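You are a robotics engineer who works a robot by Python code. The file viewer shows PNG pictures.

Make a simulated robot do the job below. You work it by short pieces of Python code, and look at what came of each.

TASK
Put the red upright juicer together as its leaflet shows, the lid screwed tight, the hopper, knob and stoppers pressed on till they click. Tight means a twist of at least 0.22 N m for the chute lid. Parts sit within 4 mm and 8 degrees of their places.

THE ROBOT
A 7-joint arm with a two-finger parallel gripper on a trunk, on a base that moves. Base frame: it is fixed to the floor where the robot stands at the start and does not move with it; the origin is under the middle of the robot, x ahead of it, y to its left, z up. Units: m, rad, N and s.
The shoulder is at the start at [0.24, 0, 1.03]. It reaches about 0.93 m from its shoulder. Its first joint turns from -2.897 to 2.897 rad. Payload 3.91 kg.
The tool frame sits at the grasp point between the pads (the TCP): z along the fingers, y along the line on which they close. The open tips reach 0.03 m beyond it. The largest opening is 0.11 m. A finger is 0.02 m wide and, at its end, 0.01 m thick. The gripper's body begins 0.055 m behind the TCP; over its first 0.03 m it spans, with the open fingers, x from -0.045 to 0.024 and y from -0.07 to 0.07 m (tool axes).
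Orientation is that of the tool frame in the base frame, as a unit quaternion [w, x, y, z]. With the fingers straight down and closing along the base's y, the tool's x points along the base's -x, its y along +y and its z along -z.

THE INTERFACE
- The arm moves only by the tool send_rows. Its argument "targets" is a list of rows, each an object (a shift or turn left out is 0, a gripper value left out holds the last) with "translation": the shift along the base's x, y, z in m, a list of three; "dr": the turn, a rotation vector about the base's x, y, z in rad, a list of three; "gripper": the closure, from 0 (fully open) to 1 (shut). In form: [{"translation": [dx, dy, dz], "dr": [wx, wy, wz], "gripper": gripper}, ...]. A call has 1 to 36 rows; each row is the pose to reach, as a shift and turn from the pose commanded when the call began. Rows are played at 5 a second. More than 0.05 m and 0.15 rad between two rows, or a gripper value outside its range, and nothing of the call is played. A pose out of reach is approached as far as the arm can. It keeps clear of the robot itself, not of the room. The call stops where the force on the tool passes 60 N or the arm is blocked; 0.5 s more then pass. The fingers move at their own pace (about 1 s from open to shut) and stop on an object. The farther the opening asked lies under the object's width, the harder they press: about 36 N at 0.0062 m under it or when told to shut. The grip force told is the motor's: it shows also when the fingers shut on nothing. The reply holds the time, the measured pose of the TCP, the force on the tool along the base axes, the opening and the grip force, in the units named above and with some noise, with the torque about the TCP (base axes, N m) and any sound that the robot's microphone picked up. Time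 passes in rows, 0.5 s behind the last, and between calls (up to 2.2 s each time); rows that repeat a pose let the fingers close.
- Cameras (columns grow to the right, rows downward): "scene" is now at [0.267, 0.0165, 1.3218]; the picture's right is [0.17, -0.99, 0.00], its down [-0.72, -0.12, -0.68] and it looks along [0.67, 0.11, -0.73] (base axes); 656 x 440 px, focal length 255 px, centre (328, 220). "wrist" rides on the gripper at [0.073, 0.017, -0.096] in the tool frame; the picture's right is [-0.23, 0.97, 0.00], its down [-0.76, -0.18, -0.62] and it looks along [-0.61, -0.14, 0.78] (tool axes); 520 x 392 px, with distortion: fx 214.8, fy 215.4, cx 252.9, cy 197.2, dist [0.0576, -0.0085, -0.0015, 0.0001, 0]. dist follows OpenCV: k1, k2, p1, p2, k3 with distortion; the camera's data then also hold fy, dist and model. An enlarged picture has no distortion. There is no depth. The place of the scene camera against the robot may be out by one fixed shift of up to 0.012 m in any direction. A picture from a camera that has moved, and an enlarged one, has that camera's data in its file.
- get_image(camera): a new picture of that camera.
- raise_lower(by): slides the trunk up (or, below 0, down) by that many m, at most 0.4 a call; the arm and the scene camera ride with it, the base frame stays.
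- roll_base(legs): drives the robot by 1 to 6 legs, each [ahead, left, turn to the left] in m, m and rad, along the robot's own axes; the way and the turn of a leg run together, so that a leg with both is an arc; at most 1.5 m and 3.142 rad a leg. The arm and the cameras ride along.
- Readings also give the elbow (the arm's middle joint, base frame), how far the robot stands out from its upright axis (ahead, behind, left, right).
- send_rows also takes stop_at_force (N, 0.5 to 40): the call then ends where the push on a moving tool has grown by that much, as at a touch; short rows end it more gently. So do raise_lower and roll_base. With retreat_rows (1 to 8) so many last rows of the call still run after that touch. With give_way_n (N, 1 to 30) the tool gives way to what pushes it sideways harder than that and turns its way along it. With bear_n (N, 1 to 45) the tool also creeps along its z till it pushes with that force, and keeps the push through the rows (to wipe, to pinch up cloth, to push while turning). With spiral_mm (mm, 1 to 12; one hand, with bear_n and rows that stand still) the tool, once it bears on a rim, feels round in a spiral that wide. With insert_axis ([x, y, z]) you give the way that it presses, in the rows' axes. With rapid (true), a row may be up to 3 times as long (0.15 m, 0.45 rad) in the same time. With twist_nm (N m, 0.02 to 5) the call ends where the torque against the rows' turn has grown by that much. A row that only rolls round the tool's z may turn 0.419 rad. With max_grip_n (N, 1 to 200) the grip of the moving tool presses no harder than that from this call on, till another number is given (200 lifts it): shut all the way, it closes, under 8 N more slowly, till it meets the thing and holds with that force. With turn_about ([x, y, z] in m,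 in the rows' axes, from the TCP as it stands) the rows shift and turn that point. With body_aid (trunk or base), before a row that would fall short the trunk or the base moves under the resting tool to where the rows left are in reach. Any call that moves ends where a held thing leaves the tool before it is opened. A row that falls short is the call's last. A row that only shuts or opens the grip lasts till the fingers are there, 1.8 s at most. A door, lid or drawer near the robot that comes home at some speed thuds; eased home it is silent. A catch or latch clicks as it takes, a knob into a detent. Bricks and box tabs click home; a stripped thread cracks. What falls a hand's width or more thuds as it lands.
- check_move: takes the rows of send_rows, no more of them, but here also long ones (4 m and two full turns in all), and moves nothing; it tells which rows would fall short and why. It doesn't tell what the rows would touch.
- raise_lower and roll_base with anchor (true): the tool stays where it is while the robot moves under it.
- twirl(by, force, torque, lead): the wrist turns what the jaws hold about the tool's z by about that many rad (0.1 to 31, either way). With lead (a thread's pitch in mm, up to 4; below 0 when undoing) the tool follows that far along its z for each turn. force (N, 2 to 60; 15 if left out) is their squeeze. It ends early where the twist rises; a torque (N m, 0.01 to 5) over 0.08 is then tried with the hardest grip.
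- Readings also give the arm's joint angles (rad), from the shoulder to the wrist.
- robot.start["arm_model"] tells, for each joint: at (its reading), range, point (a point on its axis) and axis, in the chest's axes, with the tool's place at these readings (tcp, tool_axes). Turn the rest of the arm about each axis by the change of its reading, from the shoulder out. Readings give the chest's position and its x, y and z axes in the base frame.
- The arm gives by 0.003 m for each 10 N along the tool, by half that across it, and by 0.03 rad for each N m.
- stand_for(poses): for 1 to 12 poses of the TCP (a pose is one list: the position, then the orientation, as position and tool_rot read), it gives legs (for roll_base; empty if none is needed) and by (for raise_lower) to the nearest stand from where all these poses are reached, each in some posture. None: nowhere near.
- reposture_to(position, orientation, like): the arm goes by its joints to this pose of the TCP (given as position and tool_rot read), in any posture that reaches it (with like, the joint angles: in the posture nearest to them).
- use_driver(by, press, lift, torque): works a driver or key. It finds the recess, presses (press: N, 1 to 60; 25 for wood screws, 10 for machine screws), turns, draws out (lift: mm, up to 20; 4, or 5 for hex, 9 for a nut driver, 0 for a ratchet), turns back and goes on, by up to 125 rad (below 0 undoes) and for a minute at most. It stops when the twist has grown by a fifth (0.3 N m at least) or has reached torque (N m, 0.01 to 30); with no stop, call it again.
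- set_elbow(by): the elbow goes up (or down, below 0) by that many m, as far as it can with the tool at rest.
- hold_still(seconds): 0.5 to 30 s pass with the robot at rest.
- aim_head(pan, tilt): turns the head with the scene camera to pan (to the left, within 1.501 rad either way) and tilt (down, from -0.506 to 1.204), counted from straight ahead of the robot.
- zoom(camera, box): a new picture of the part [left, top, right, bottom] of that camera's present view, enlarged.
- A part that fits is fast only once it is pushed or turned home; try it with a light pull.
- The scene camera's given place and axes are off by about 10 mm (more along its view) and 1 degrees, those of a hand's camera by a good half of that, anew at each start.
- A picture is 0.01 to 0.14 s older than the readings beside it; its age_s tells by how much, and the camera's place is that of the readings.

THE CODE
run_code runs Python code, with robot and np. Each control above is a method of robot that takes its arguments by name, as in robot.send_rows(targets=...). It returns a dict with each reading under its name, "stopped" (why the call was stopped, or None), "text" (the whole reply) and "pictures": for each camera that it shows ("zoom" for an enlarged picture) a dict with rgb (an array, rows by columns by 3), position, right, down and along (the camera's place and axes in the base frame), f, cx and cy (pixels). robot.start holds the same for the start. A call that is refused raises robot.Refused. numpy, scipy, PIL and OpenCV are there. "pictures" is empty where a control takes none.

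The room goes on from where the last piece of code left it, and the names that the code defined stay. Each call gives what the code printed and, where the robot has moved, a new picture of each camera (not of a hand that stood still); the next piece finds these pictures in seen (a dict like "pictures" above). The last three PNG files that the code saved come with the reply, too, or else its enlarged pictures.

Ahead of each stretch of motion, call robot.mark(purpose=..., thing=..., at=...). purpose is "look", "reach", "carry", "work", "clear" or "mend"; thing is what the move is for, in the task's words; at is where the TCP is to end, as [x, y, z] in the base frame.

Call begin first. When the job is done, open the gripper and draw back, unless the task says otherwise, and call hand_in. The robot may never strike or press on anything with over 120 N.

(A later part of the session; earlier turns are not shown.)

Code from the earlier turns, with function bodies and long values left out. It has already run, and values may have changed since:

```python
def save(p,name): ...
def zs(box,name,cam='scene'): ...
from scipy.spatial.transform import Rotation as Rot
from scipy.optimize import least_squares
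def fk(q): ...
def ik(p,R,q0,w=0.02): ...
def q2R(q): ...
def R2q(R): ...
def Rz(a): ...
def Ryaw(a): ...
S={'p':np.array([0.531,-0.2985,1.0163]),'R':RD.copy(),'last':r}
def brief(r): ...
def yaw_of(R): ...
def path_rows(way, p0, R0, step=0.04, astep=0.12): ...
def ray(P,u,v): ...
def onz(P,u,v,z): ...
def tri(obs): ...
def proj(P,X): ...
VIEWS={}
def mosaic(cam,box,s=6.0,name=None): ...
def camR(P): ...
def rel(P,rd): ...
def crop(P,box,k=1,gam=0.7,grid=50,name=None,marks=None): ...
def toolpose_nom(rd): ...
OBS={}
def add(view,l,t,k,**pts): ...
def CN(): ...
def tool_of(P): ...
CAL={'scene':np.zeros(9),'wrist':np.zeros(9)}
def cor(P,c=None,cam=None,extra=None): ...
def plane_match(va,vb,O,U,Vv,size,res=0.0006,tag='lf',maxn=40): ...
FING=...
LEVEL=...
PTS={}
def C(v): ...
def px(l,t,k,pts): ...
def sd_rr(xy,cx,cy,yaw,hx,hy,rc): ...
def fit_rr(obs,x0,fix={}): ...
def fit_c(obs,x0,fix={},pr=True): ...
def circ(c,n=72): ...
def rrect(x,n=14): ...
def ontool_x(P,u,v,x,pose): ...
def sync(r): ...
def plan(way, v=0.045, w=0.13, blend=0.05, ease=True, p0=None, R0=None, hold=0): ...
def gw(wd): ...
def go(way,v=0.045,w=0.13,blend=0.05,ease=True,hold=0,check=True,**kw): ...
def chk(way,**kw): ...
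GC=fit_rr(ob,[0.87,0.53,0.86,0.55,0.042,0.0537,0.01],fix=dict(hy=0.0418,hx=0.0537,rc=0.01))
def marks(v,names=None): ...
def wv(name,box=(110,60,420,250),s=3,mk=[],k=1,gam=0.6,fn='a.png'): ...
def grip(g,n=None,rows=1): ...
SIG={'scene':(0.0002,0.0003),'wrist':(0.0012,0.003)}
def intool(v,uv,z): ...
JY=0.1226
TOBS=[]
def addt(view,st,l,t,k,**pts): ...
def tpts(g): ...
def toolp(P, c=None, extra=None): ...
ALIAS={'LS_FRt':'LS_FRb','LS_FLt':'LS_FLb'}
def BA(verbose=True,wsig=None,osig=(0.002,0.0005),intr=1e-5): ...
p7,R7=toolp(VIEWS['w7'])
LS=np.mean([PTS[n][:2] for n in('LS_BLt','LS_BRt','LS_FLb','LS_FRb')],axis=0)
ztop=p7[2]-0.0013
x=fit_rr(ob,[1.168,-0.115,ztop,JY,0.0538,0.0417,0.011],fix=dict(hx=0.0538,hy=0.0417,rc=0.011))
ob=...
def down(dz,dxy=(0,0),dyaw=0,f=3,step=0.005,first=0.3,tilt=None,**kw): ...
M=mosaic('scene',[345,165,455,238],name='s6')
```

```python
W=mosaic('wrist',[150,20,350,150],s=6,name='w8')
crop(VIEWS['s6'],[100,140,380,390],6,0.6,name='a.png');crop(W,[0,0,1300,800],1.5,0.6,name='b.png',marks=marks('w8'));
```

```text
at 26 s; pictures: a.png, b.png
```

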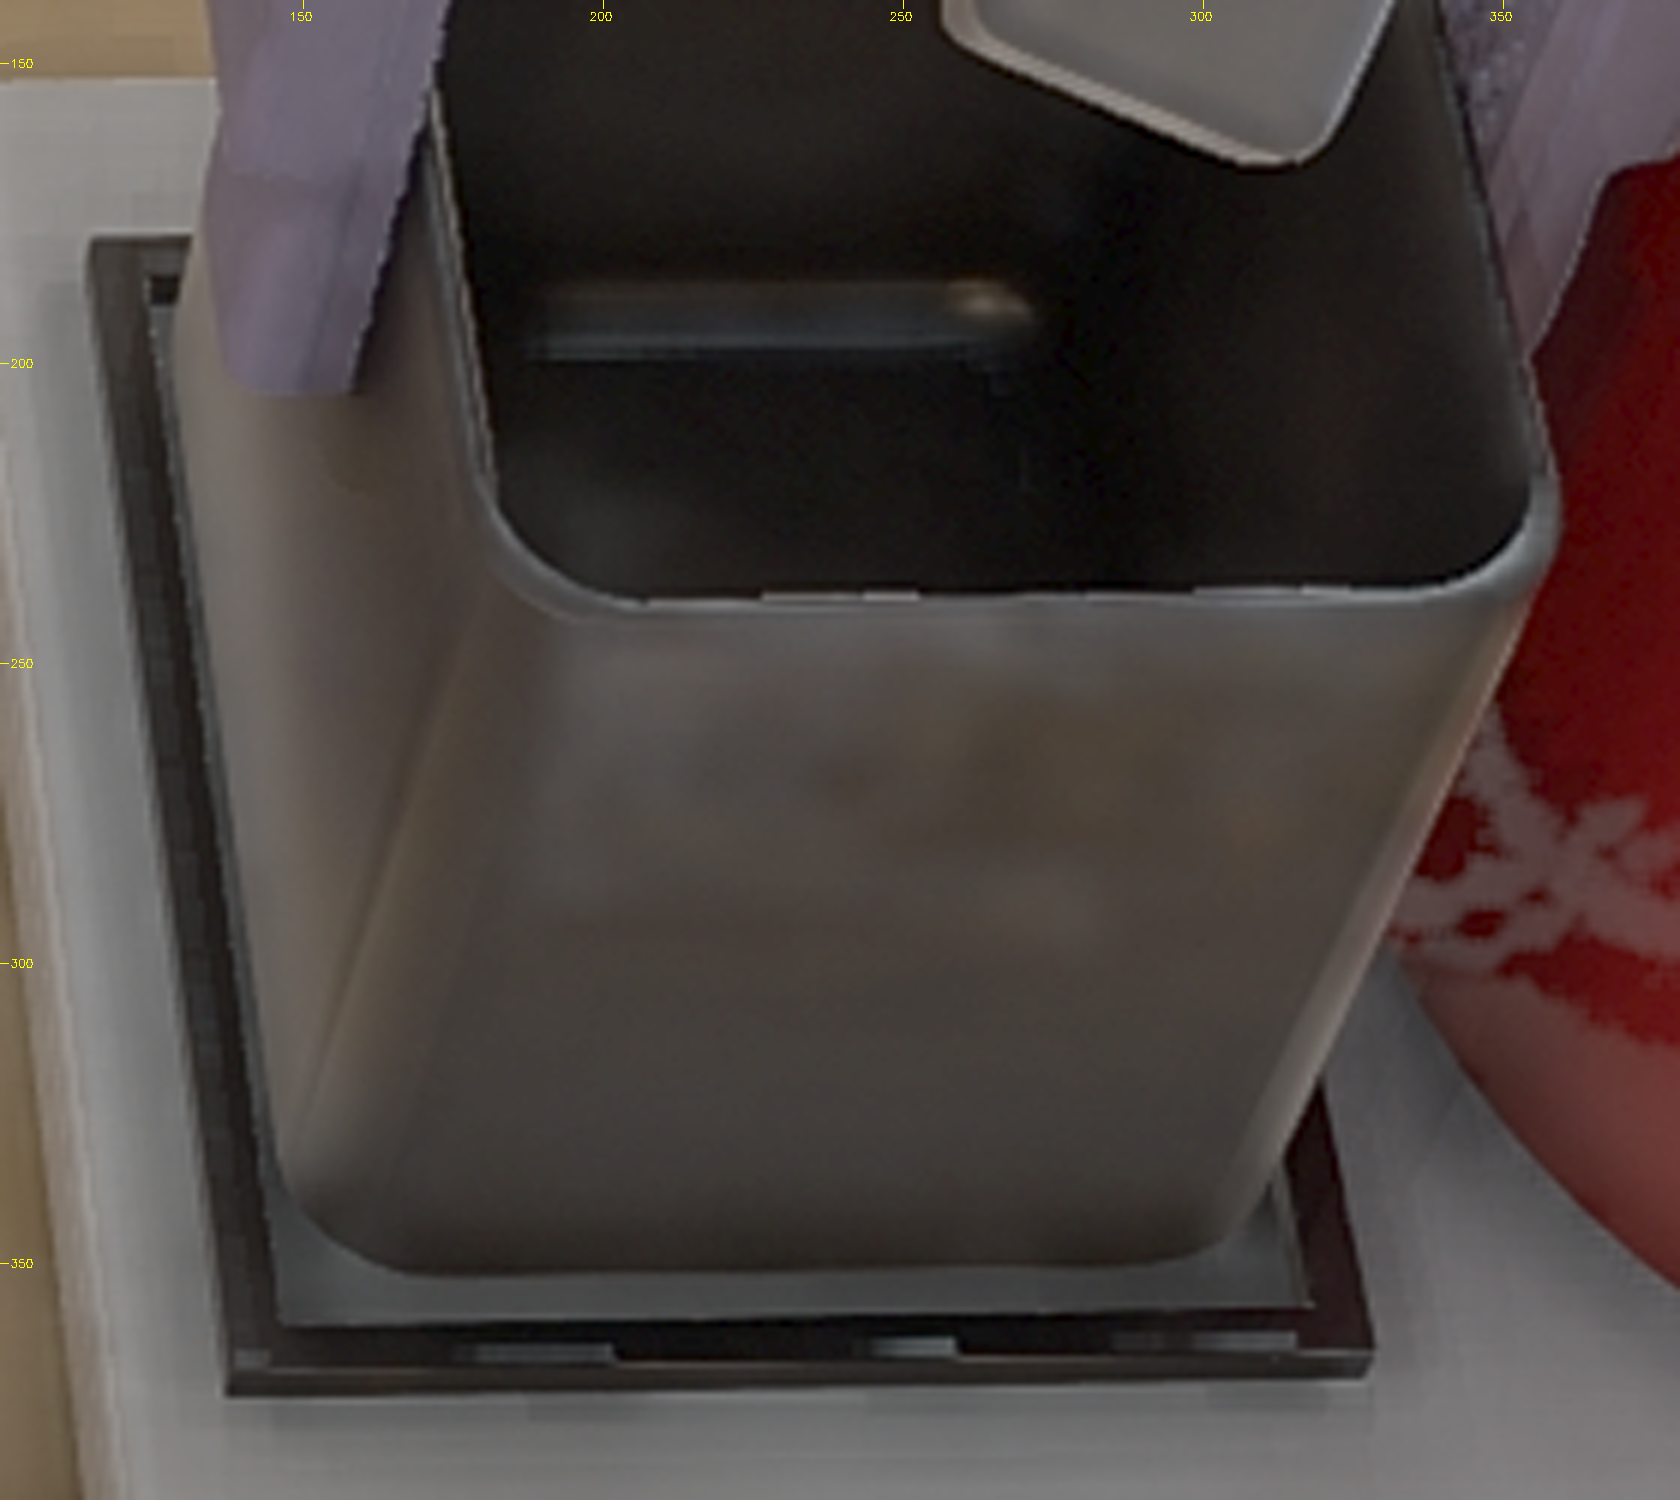

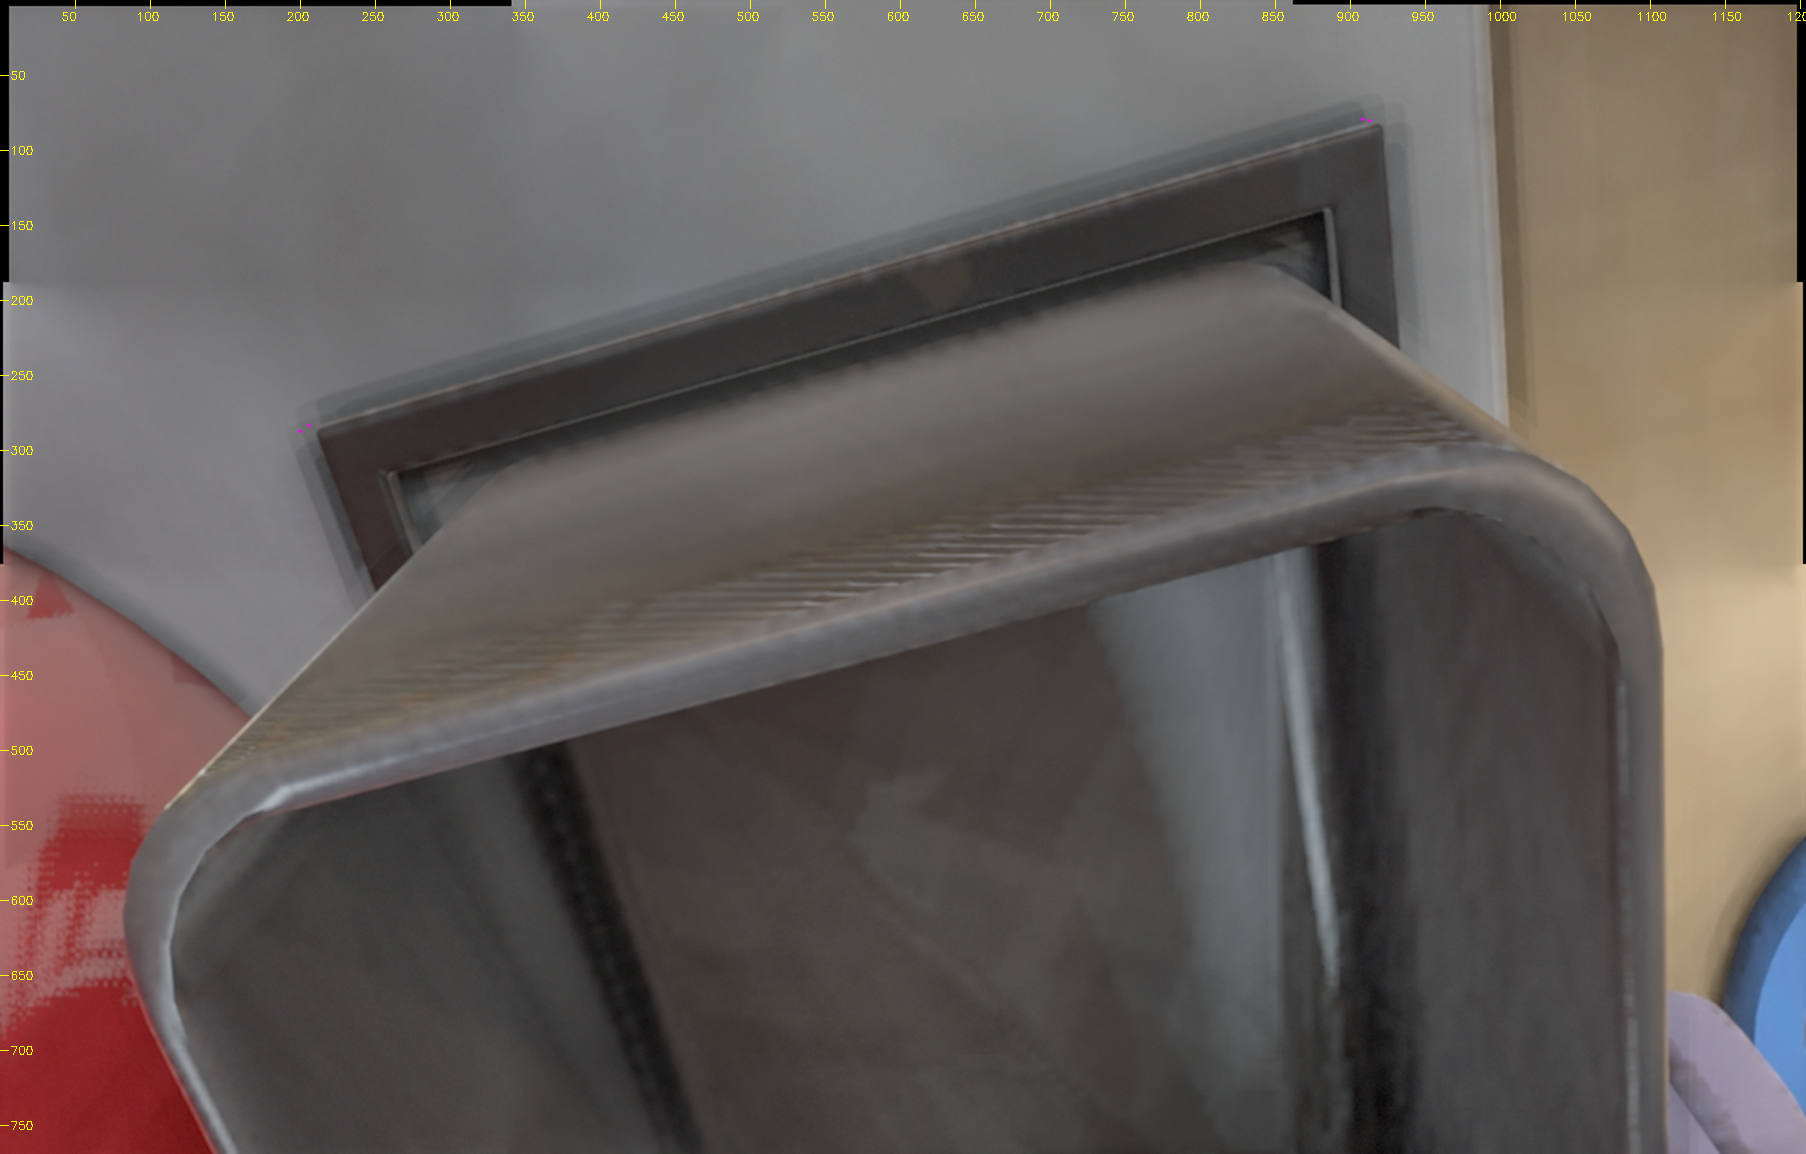

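```python
def J(p,o=None): return (np.array(p)[:2]-(LS if o is None else o))@Rz(JY)[:2,:2]*1000
zr=PTS['LS_BLt'][2];print(zr,PTS['LS_FLb'][2])
for uv in px(100,140,6,[(281,1326),(1313,1305),(144,275)]): print('inner',J(onz(C('s6'),*uv,zr)))
for z in (zr,zr+0.003):
    print('cup bottom',[J(onz(C('s6'),*uv,z)).round(1) for uv in px(100,140,6,[(175,370),(276,1150),(450,1276),(1100,1266),(1240,1222)])])
ob=[('s6',px(100,140,6,[(430,150),(466,450),(700,617),(1400,602),(1490,230),(1553,470)]))]
for z in (0.876,0.8775):
    x=fit_rr(ob,[1.166,-0.115,z,JY,0.0538,0.0417,0.011],fix=dict(hx=0.0538,rc=0.011,z=z));print(J(x))
P=C('w8')
print([J(onz(P,*uv,zr)).round(1) for uv in px(0,0,1.5,[(390,474),(1325,209),(316,431),(1381,125),(600,440),(1200,272)])])
```

```text
0.7767668730101002 0.773347274049294
inner [-55.709   43.8633]
inner [-55.4136 -44.1595]
inner [56.485  44.1268]
cup bottom [array([45.6, 42.4]), array([-38.1,  42.4]), array([-51. ,  28.9]), array([-51.2, -26.6]), array([-47. , -39.3])]
cup bottom [array([43.4, 43. ]), array([-40.,  43.]), array([-52.9,  29.6]), array([-53. , -25.7]), array([-48.9, -38.3])]
{'cx': np.float64(1.1664), 'cy': np.float64(-0.1153), 'z': np.float64(0.876), 'yaw': np.float64(0.1268), 'hx': np.float64(0.0538), 'hy': np.float64(0.0413), 'rc': np.float64(0.011)} res [-0.4  0.4  0.1 -0.1 -0.3  0.3]
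[0.84   0.1044]
{'cx': np.float64(1.1653), 'cy': np.float64(-0.115), 'z': np.float64(0.8775), 'yaw': np.float64(0.1268), 'hx': np.float64(0.0538), 'hy': np.float64(0.0412), 'rc': np.float64(0.011)} res [-0.4  0.4  0.1 -0.1 -0.3  0.3]
[-0.2237  0.5858]
[array([-55.3, -42. ]), array([-55.3,  44.2]), array([-60.1, -47.1]), array([-60. ,  49.4]), array([-53.3, -22.2]), array([-53.3,  33. ])]
at 26 s; pictures: none, as the robot has not moved
```

```python
r=sync(robot.send_rows(targets=[{}]*4,bear_n=4))
```

```text
t 26.9 TCP [ 1.1651 -0.1146  0.8795] yaw 0.122 z [0.0013 0.0085] F [-0.4, -1.7, 5.4] T [0.15, -0.02, 0.01] w 0.0847 ff 17.1 stop: None
  q [-0.627, 1.705, 1.892, 1.808, 1.515, 1.237, 1.868] elb [0.9937, 0.1815, 1.2043] chest [0.5828, -0.0007, 1.1658]
  >> mean force: [-0.12, -0.19, 1.99]
  >> joints allow a turn about the tool's z of: [1.047, -4.887]
at 27 s; pictures: scene, wrist
```

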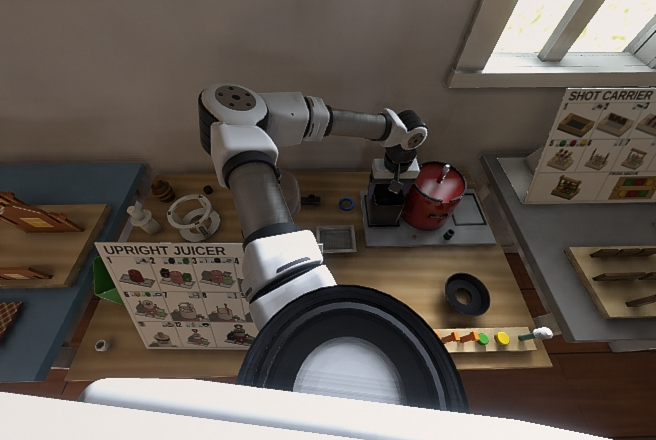

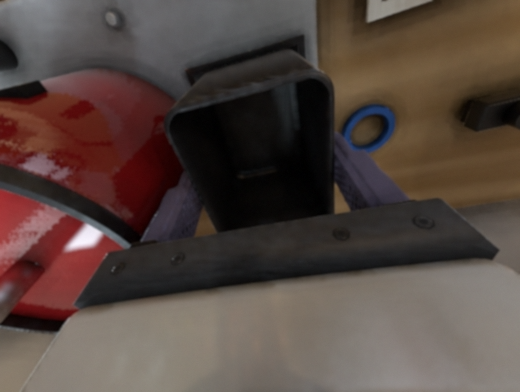

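```python
rows=[{'translation':[0,-0.0007,0.002],'dr':[-0.004,0,0]},{'translation':[0,-0.0014,0.0015],'dr':[-0.004,0,0]}]+[{'translation':[0,-0.0014,-z],'dr':[-0.004,0,0]} for z in (0.001,0.003,0.005,0.007)]
r=sync(robot.send_rows(targets=rows,stop_at_force=6))
M=mosaic('scene',[345,165,455,238],name='s7');crop(M,[100,100,400,400],3,0.6,name='b.png');
```

```text
t 28.8 TCP [ 1.1635 -0.1159  0.8758] yaw 0.120 z [ 0.0037 -0.0002] F [0.4, 0.5, 0.4] T [-0.04, -0.03, 0.0] w 0.0847 ff 17.6 stop: stopped in row 6: the force on the tool changed by as much as was asked; the commanded pose now lies on the row's line, as far along as the tool got
  q [-0.627, 1.696, 1.895, 1.806, 1.522, 1.227, 1.866] elb [0.9942, 0.1801, 1.2016] chest [0.583, -0.0006, 1.1656]
  >> joints allow a turn about the tool's z of: [1.047, -4.887]
  >> stopped in row 6: the force on the tool changed by as much as was asked; the commanded pose now lies on the row's line, as far along as the tool got
at 29 s; pictures: scene, wrist, b.png
```

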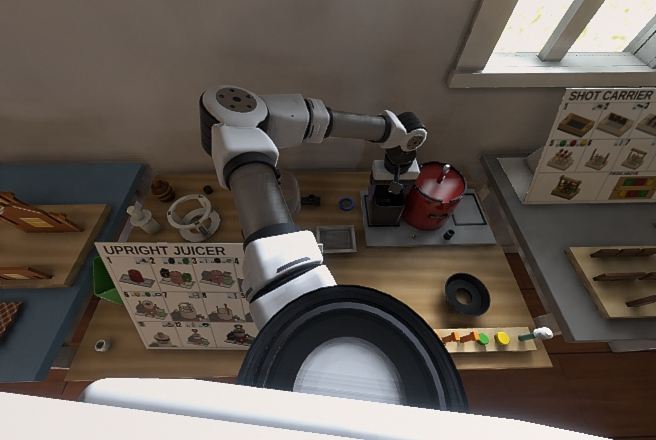

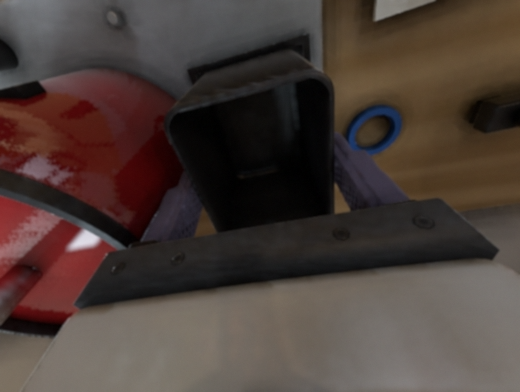

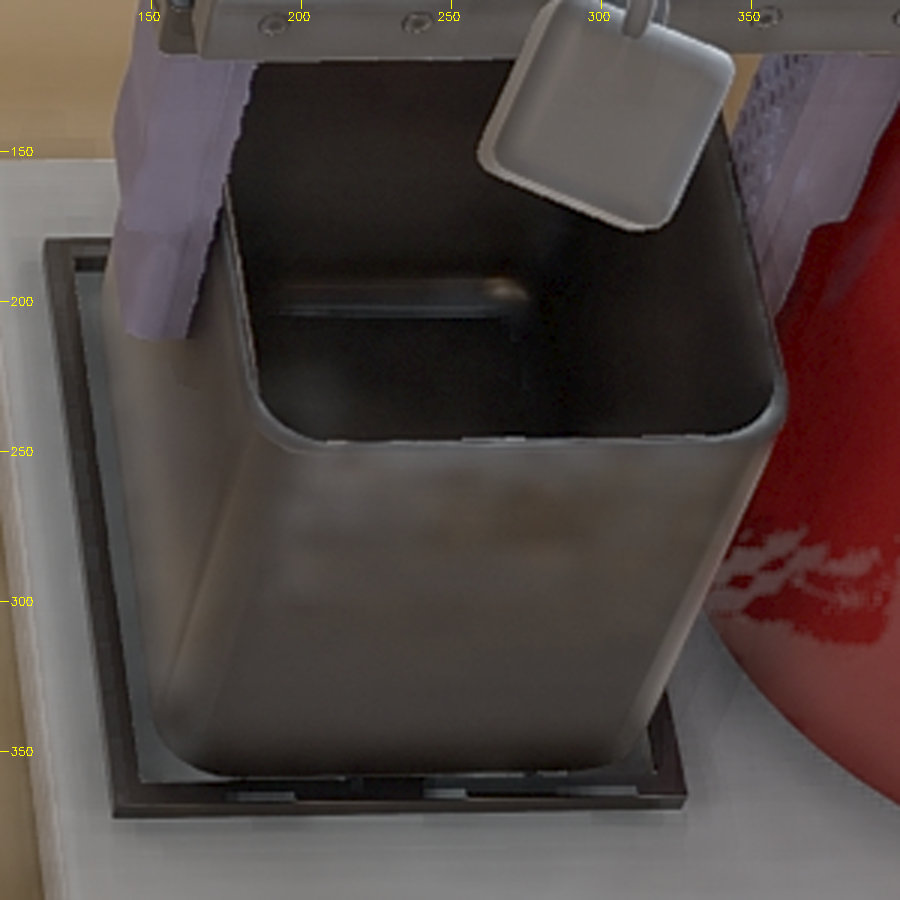

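```python
obGC=[('s1',px(180,370,4,[(200,237),(600,111),(101,310),(135,480),(175,665),(300,706),(740,553),(650,101)])),('s2',px(50,630,4,[(250,150),(150,215),(113,310),(125,650),(139,1030),(330,1062),(640,928)]))]
GC=fit_rr(obGC,GC,fix=dict(hy=0.0418,hx=0.0538,rc=0.011))
way=[([1.163,-0.113,0.965],JY,None),([1.05,0.35,1.03],0.45,0.0),([0.905,0.585,1.0],GC[3],0.0),([GC[0],GC[1]+0.003,0.925],GC[3],0.0)]
chk(way)
robot.mark(purpose='clear',thing='black cup',at=[1.163,-0.113,0.965])
r=grip(gw(0.093))
robot.mark(purpose='reach',thing='green cup',at=[GC[0],GC[1],0.862])
r=go(way,blend=0.03)
W=wv('w9',box=(60,0,480,250),s=4,mk=[(rrect(GC),(255,0,255))],k=1.1);
```

```text
{'cx': np.float64(0.8662), 'cy': np.float64(0.5452), 'z': np.float64(0.8591), 'yaw': np.float64(0.5846), 'hx': np.float64(0.0538), 'hy': np.float64(0.0418), 'rc': np.float64(0.011)} res [ 0.2  0.5 -0.1  0.  -0.1  0.9  0.1 -0.1  0.1 -0.3  0.   0.1  0.1  0.  -0.4]
22 rows: would fall short: row 18, 19, 20, 21, 22 (row 18: joint 7 at its end (1 is at the shoulder); short by 0.007 m and 0.0 rad; another posture of the arm reaches the last pose; with body_aid the robot looks for a place from which the rows are in reach)
t 29.7 TCP [ 1.1637 -0.1122  0.8747] yaw 0.112 z [ 0.0028 -0.0014] F [-1.8, 5.2, 2.2] T [-0.14, -0.02, -0.03] w 0.0918 ff 0.2 stop: None
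  q [-0.634, 1.698, 1.894, 1.81, 1.522, 1.225, 1.878] elb [0.9941, 0.1827, 1.1994] chest [0.5828, -0.0001, 1.1657]
  >> mean force: [-0.87, 4.2, 1.25]
  >> joints allow a turn about the tool's z of: [1.047, -4.887]
NOT SENT: would fall short: row 19, 20, 21, 22 (row 19: joint 7 at its end (1 is at the shoulder); short by 0.046 m and 0.017 rad; another posture of the arm reaches the last pose; with body_aid the robot looks for a place from which the rows are in reach)
at 30 s; pictures: scene, wrist, a.png
```

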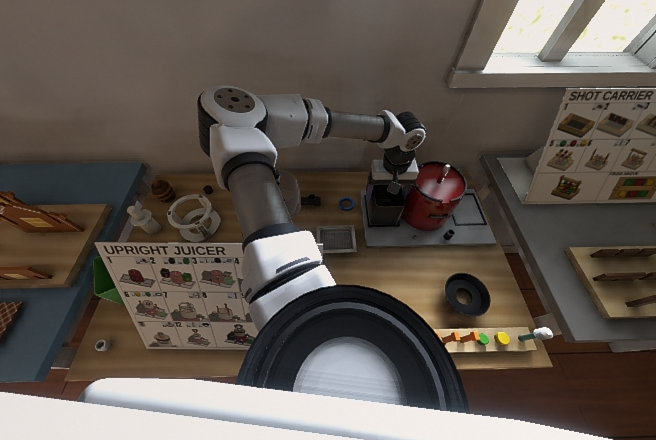

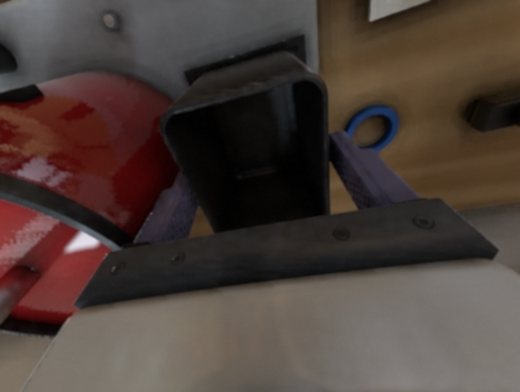

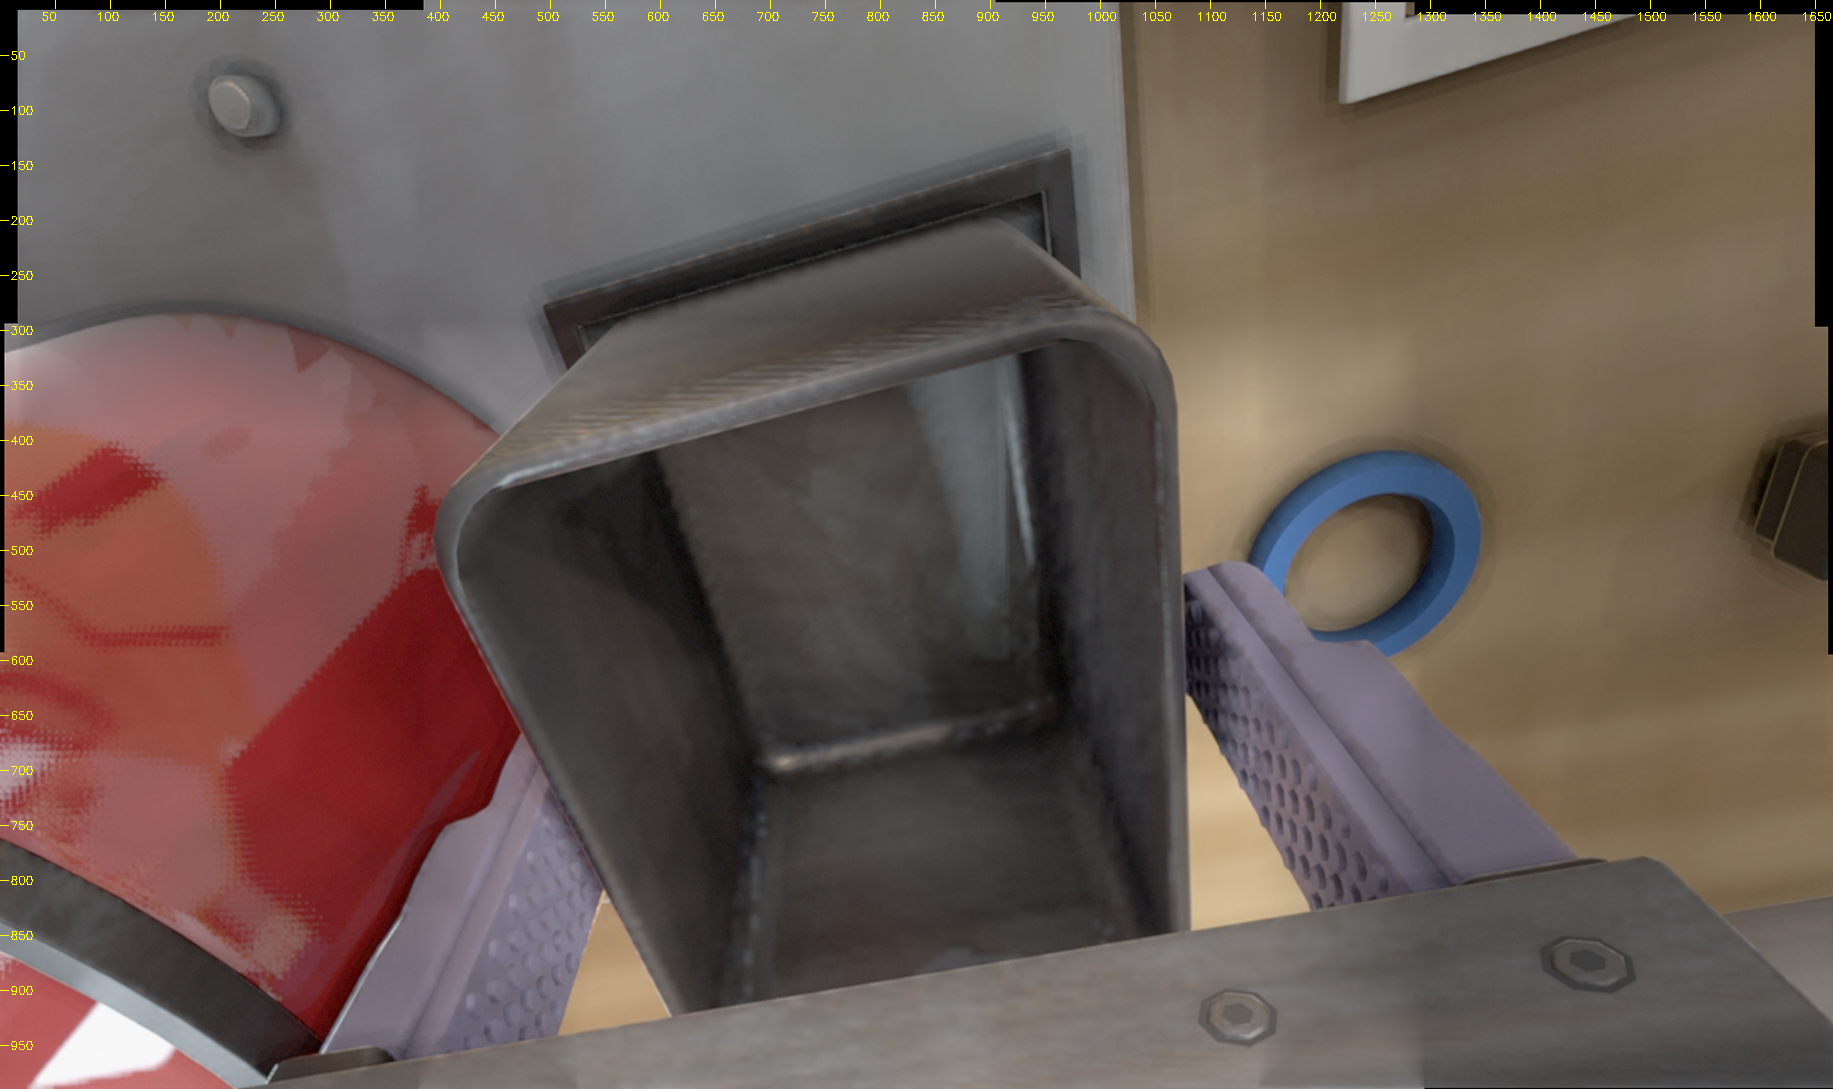

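```python
for v,pts in (('w6',[(760,600),(900,845),(1446,400),(1451,750)]),('w9',[(470,640),(665,1000),(1178,450),(1189,900)])):
    print(v,[intool(v,uv,0.0013)[:2].round(4) for uv in px(0,0,1.1,pts)])
def ikq(p,yaw,q0=None,chest=None):
    ch=np.array(S['last']['chest position']) if chest is None else chest
    Rc=np.array(S['last']['chest axes']).T;h=S['last']['robot x, y, heading'][2]
    q,e=ik(Rc.T@(np.array(p)-ch),Rc.T@Ryaw(yaw),np.array(S['last']['joint angles']) if q0 is None else q0,w=1.0);return q,e
for yw in (GC[3],GC[3]+np.pi):
    way=[([1.163,-0.113,0.965],JY,None),([1.05,0.35,1.03],JY+(yw-JY)*0.7,0.0),([0.905,0.585,1.0],yw,0.0),([GC[0],GC[1]+0.003,0.925],yw,0.0)]
    chk(way,w=0.145)
```

```text
w6 [array([ 0.0242, -0.0435]), array([-0.0207, -0.0413]), array([0.0302, 0.0408]), array([-0.0208,  0.0411])]
w9 [array([ 0.0361, -0.0438]), array([-0.027 , -0.0423]), array([0.0388, 0.0381]), array([-0.0247,  0.0381])]
22 rows: would fall short: row 19, 20, 21, 22 (row 19: joint 7 at its end (1 is at the shoulder); short by 0.044 m and 0.017 rad; another posture of the arm reaches the last pose; with body_aid the robot looks for a place from which the rows are in reach)
30 rows: would fall short: row 25 (row 25: joint 7 at its end (1 is at the shoulder); short by 0.019 m and 3.316 rad; another posture of the arm reaches the last pose; with body_aid the robot looks for a place from which the rows are in reach)
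at 30 s; pictures: scene, wrist
```

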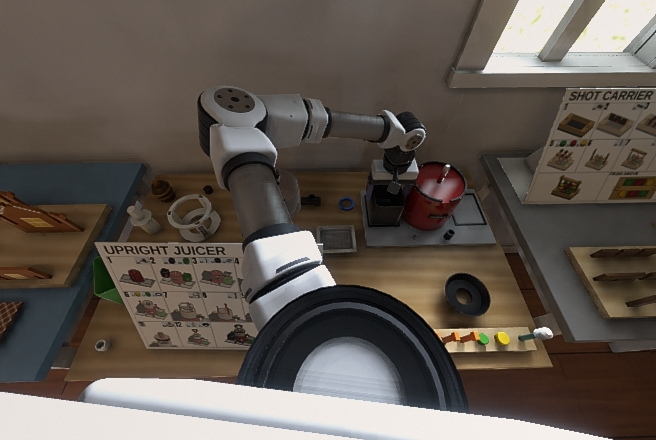

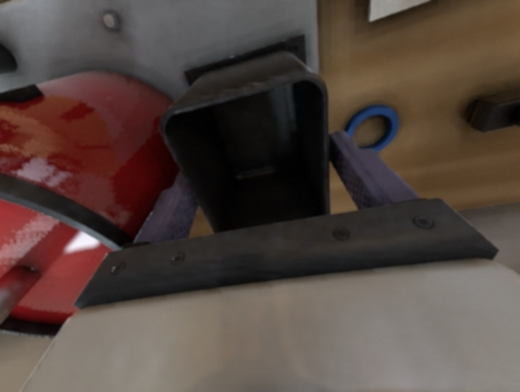

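```python
_plan=plan
def plan(way,v=0.045,w=0.13,blend=0.05,ease=True,p0=None,R0=None,hold=0):
    rows=_plan(way,v,w,blend,ease,p0,R0,hold);prev=np.zeros(3)
    for row in rows:
        rv=np.array(row['dr']);n=np.linalg.norm(rv)
        if n>1e-9:
            rv=min([rv+k*2*np.pi*rv/n for k in(-1,0,1)],key=lambda c:np.linalg.norm(c-prev))
        row['dr']=rv.tolist();prev=rv
    return rows
gy=GC[3]+np.pi;GT=GC[:2]+0.033*np.array([np.cos(GC[3]),np.sin(GC[3])])
robot.mark(purpose='clear',thing='black cup',at=[1.163,-0.113,0.955])
rows=[{'translation':[0,0.002,z]} for z in (0.002,0.012,0.03,0.055,0.08)]
r=sync(robot.send_rows(targets=rows))
way=[([1.14,-0.04,1.0],0.45,0.0),([1.05,0.36,1.03],2.6,0.0),([0.93,0.59,1.0],gy-0.15,0.0),([GT[0],GT[1]+0.002,0.925],gy,0.0)]
robot.mark(purpose='reach',thing='green cup',at=[GT[0],GT[1],0.862])
r=go(way,w=0.145,blend=0.05)
W=wv('w9',box=(60,0,480,250),s=4,mk=[(rrect(GC),(255,0,255))],k=1.1);
```

```text
t 31.9 TCP [ 1.1653 -0.1132  0.9554] yaw 0.113 z [ 0.0038 -0.0009] F [-0.1, -0.1, 0.0] T [0.0, -0.01, 0.03] w 0.0929 ff 0.0 stop: None
  q [-0.668, 1.805, 1.768, 1.838, 1.393, 1.323, 1.902] elb [0.985, 0.1875, 1.2409] chest [0.5831, -0.0006, 1.1657]
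  >> joints allow a turn about the tool's z of: [1.047, -5.061]
t 37.9 TCP [0.8921 0.5651 0.9261] yaw -2.553 z [0.0026 0.001 ] F [0.0, 0.1, 0.6] T [-0.01, 0.02, -0.02] w 0.11 ff 0.0 stop: None
  q [-1.843, 1.784, 1.946, 1.354, 1.269, 1.26, -0.016] elb [0.6196, 0.3491, 1.2291] chest [0.583, -0.0006, 1.1658]
  >> joints allow a turn about the tool's z of: [2.967, -2.967]
at 38 s; pictures: scene, wrist, a.png
```

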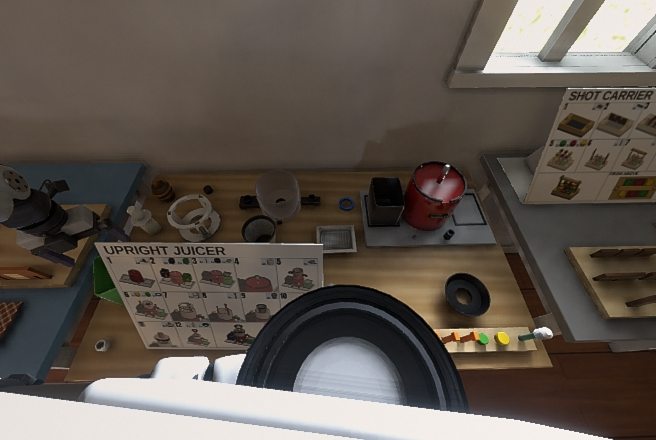

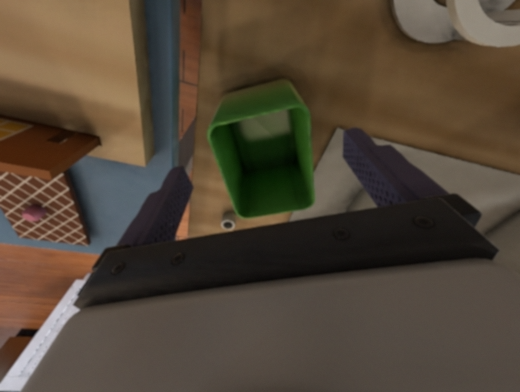

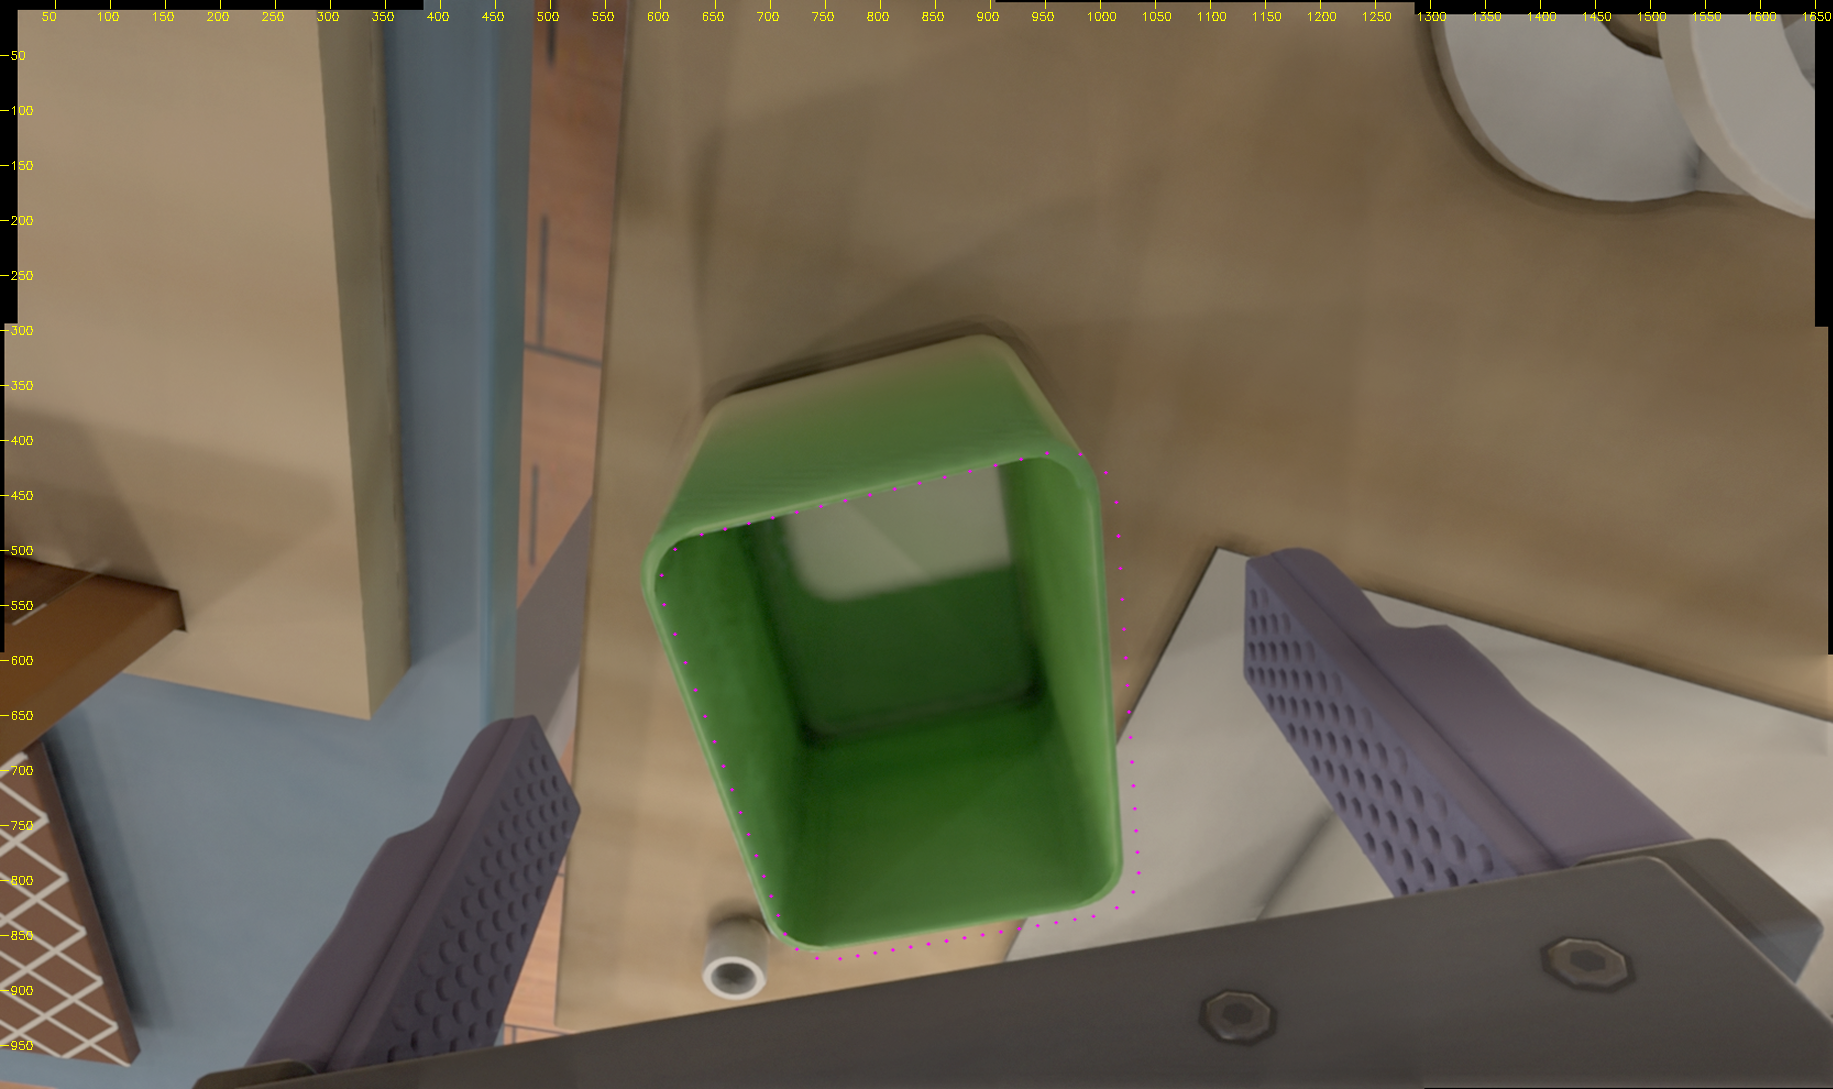

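```python
M=mosaic('scene',[0,150,200,385],name='s8');M2=mosaic('scene',[320,150,560,360],name='s9')
crop(M,[0,0,1200,1400],1.3,0.6,name='a.png');crop(VIEWS['s1'],[40,720,340,959],5,0.6,name='b.png');crop(VIEWS['w9'],[480,780,780,980],5,0.7,name='c.png');
```

```text
at 38 s; pictures: a.png, b.png, c.png
```

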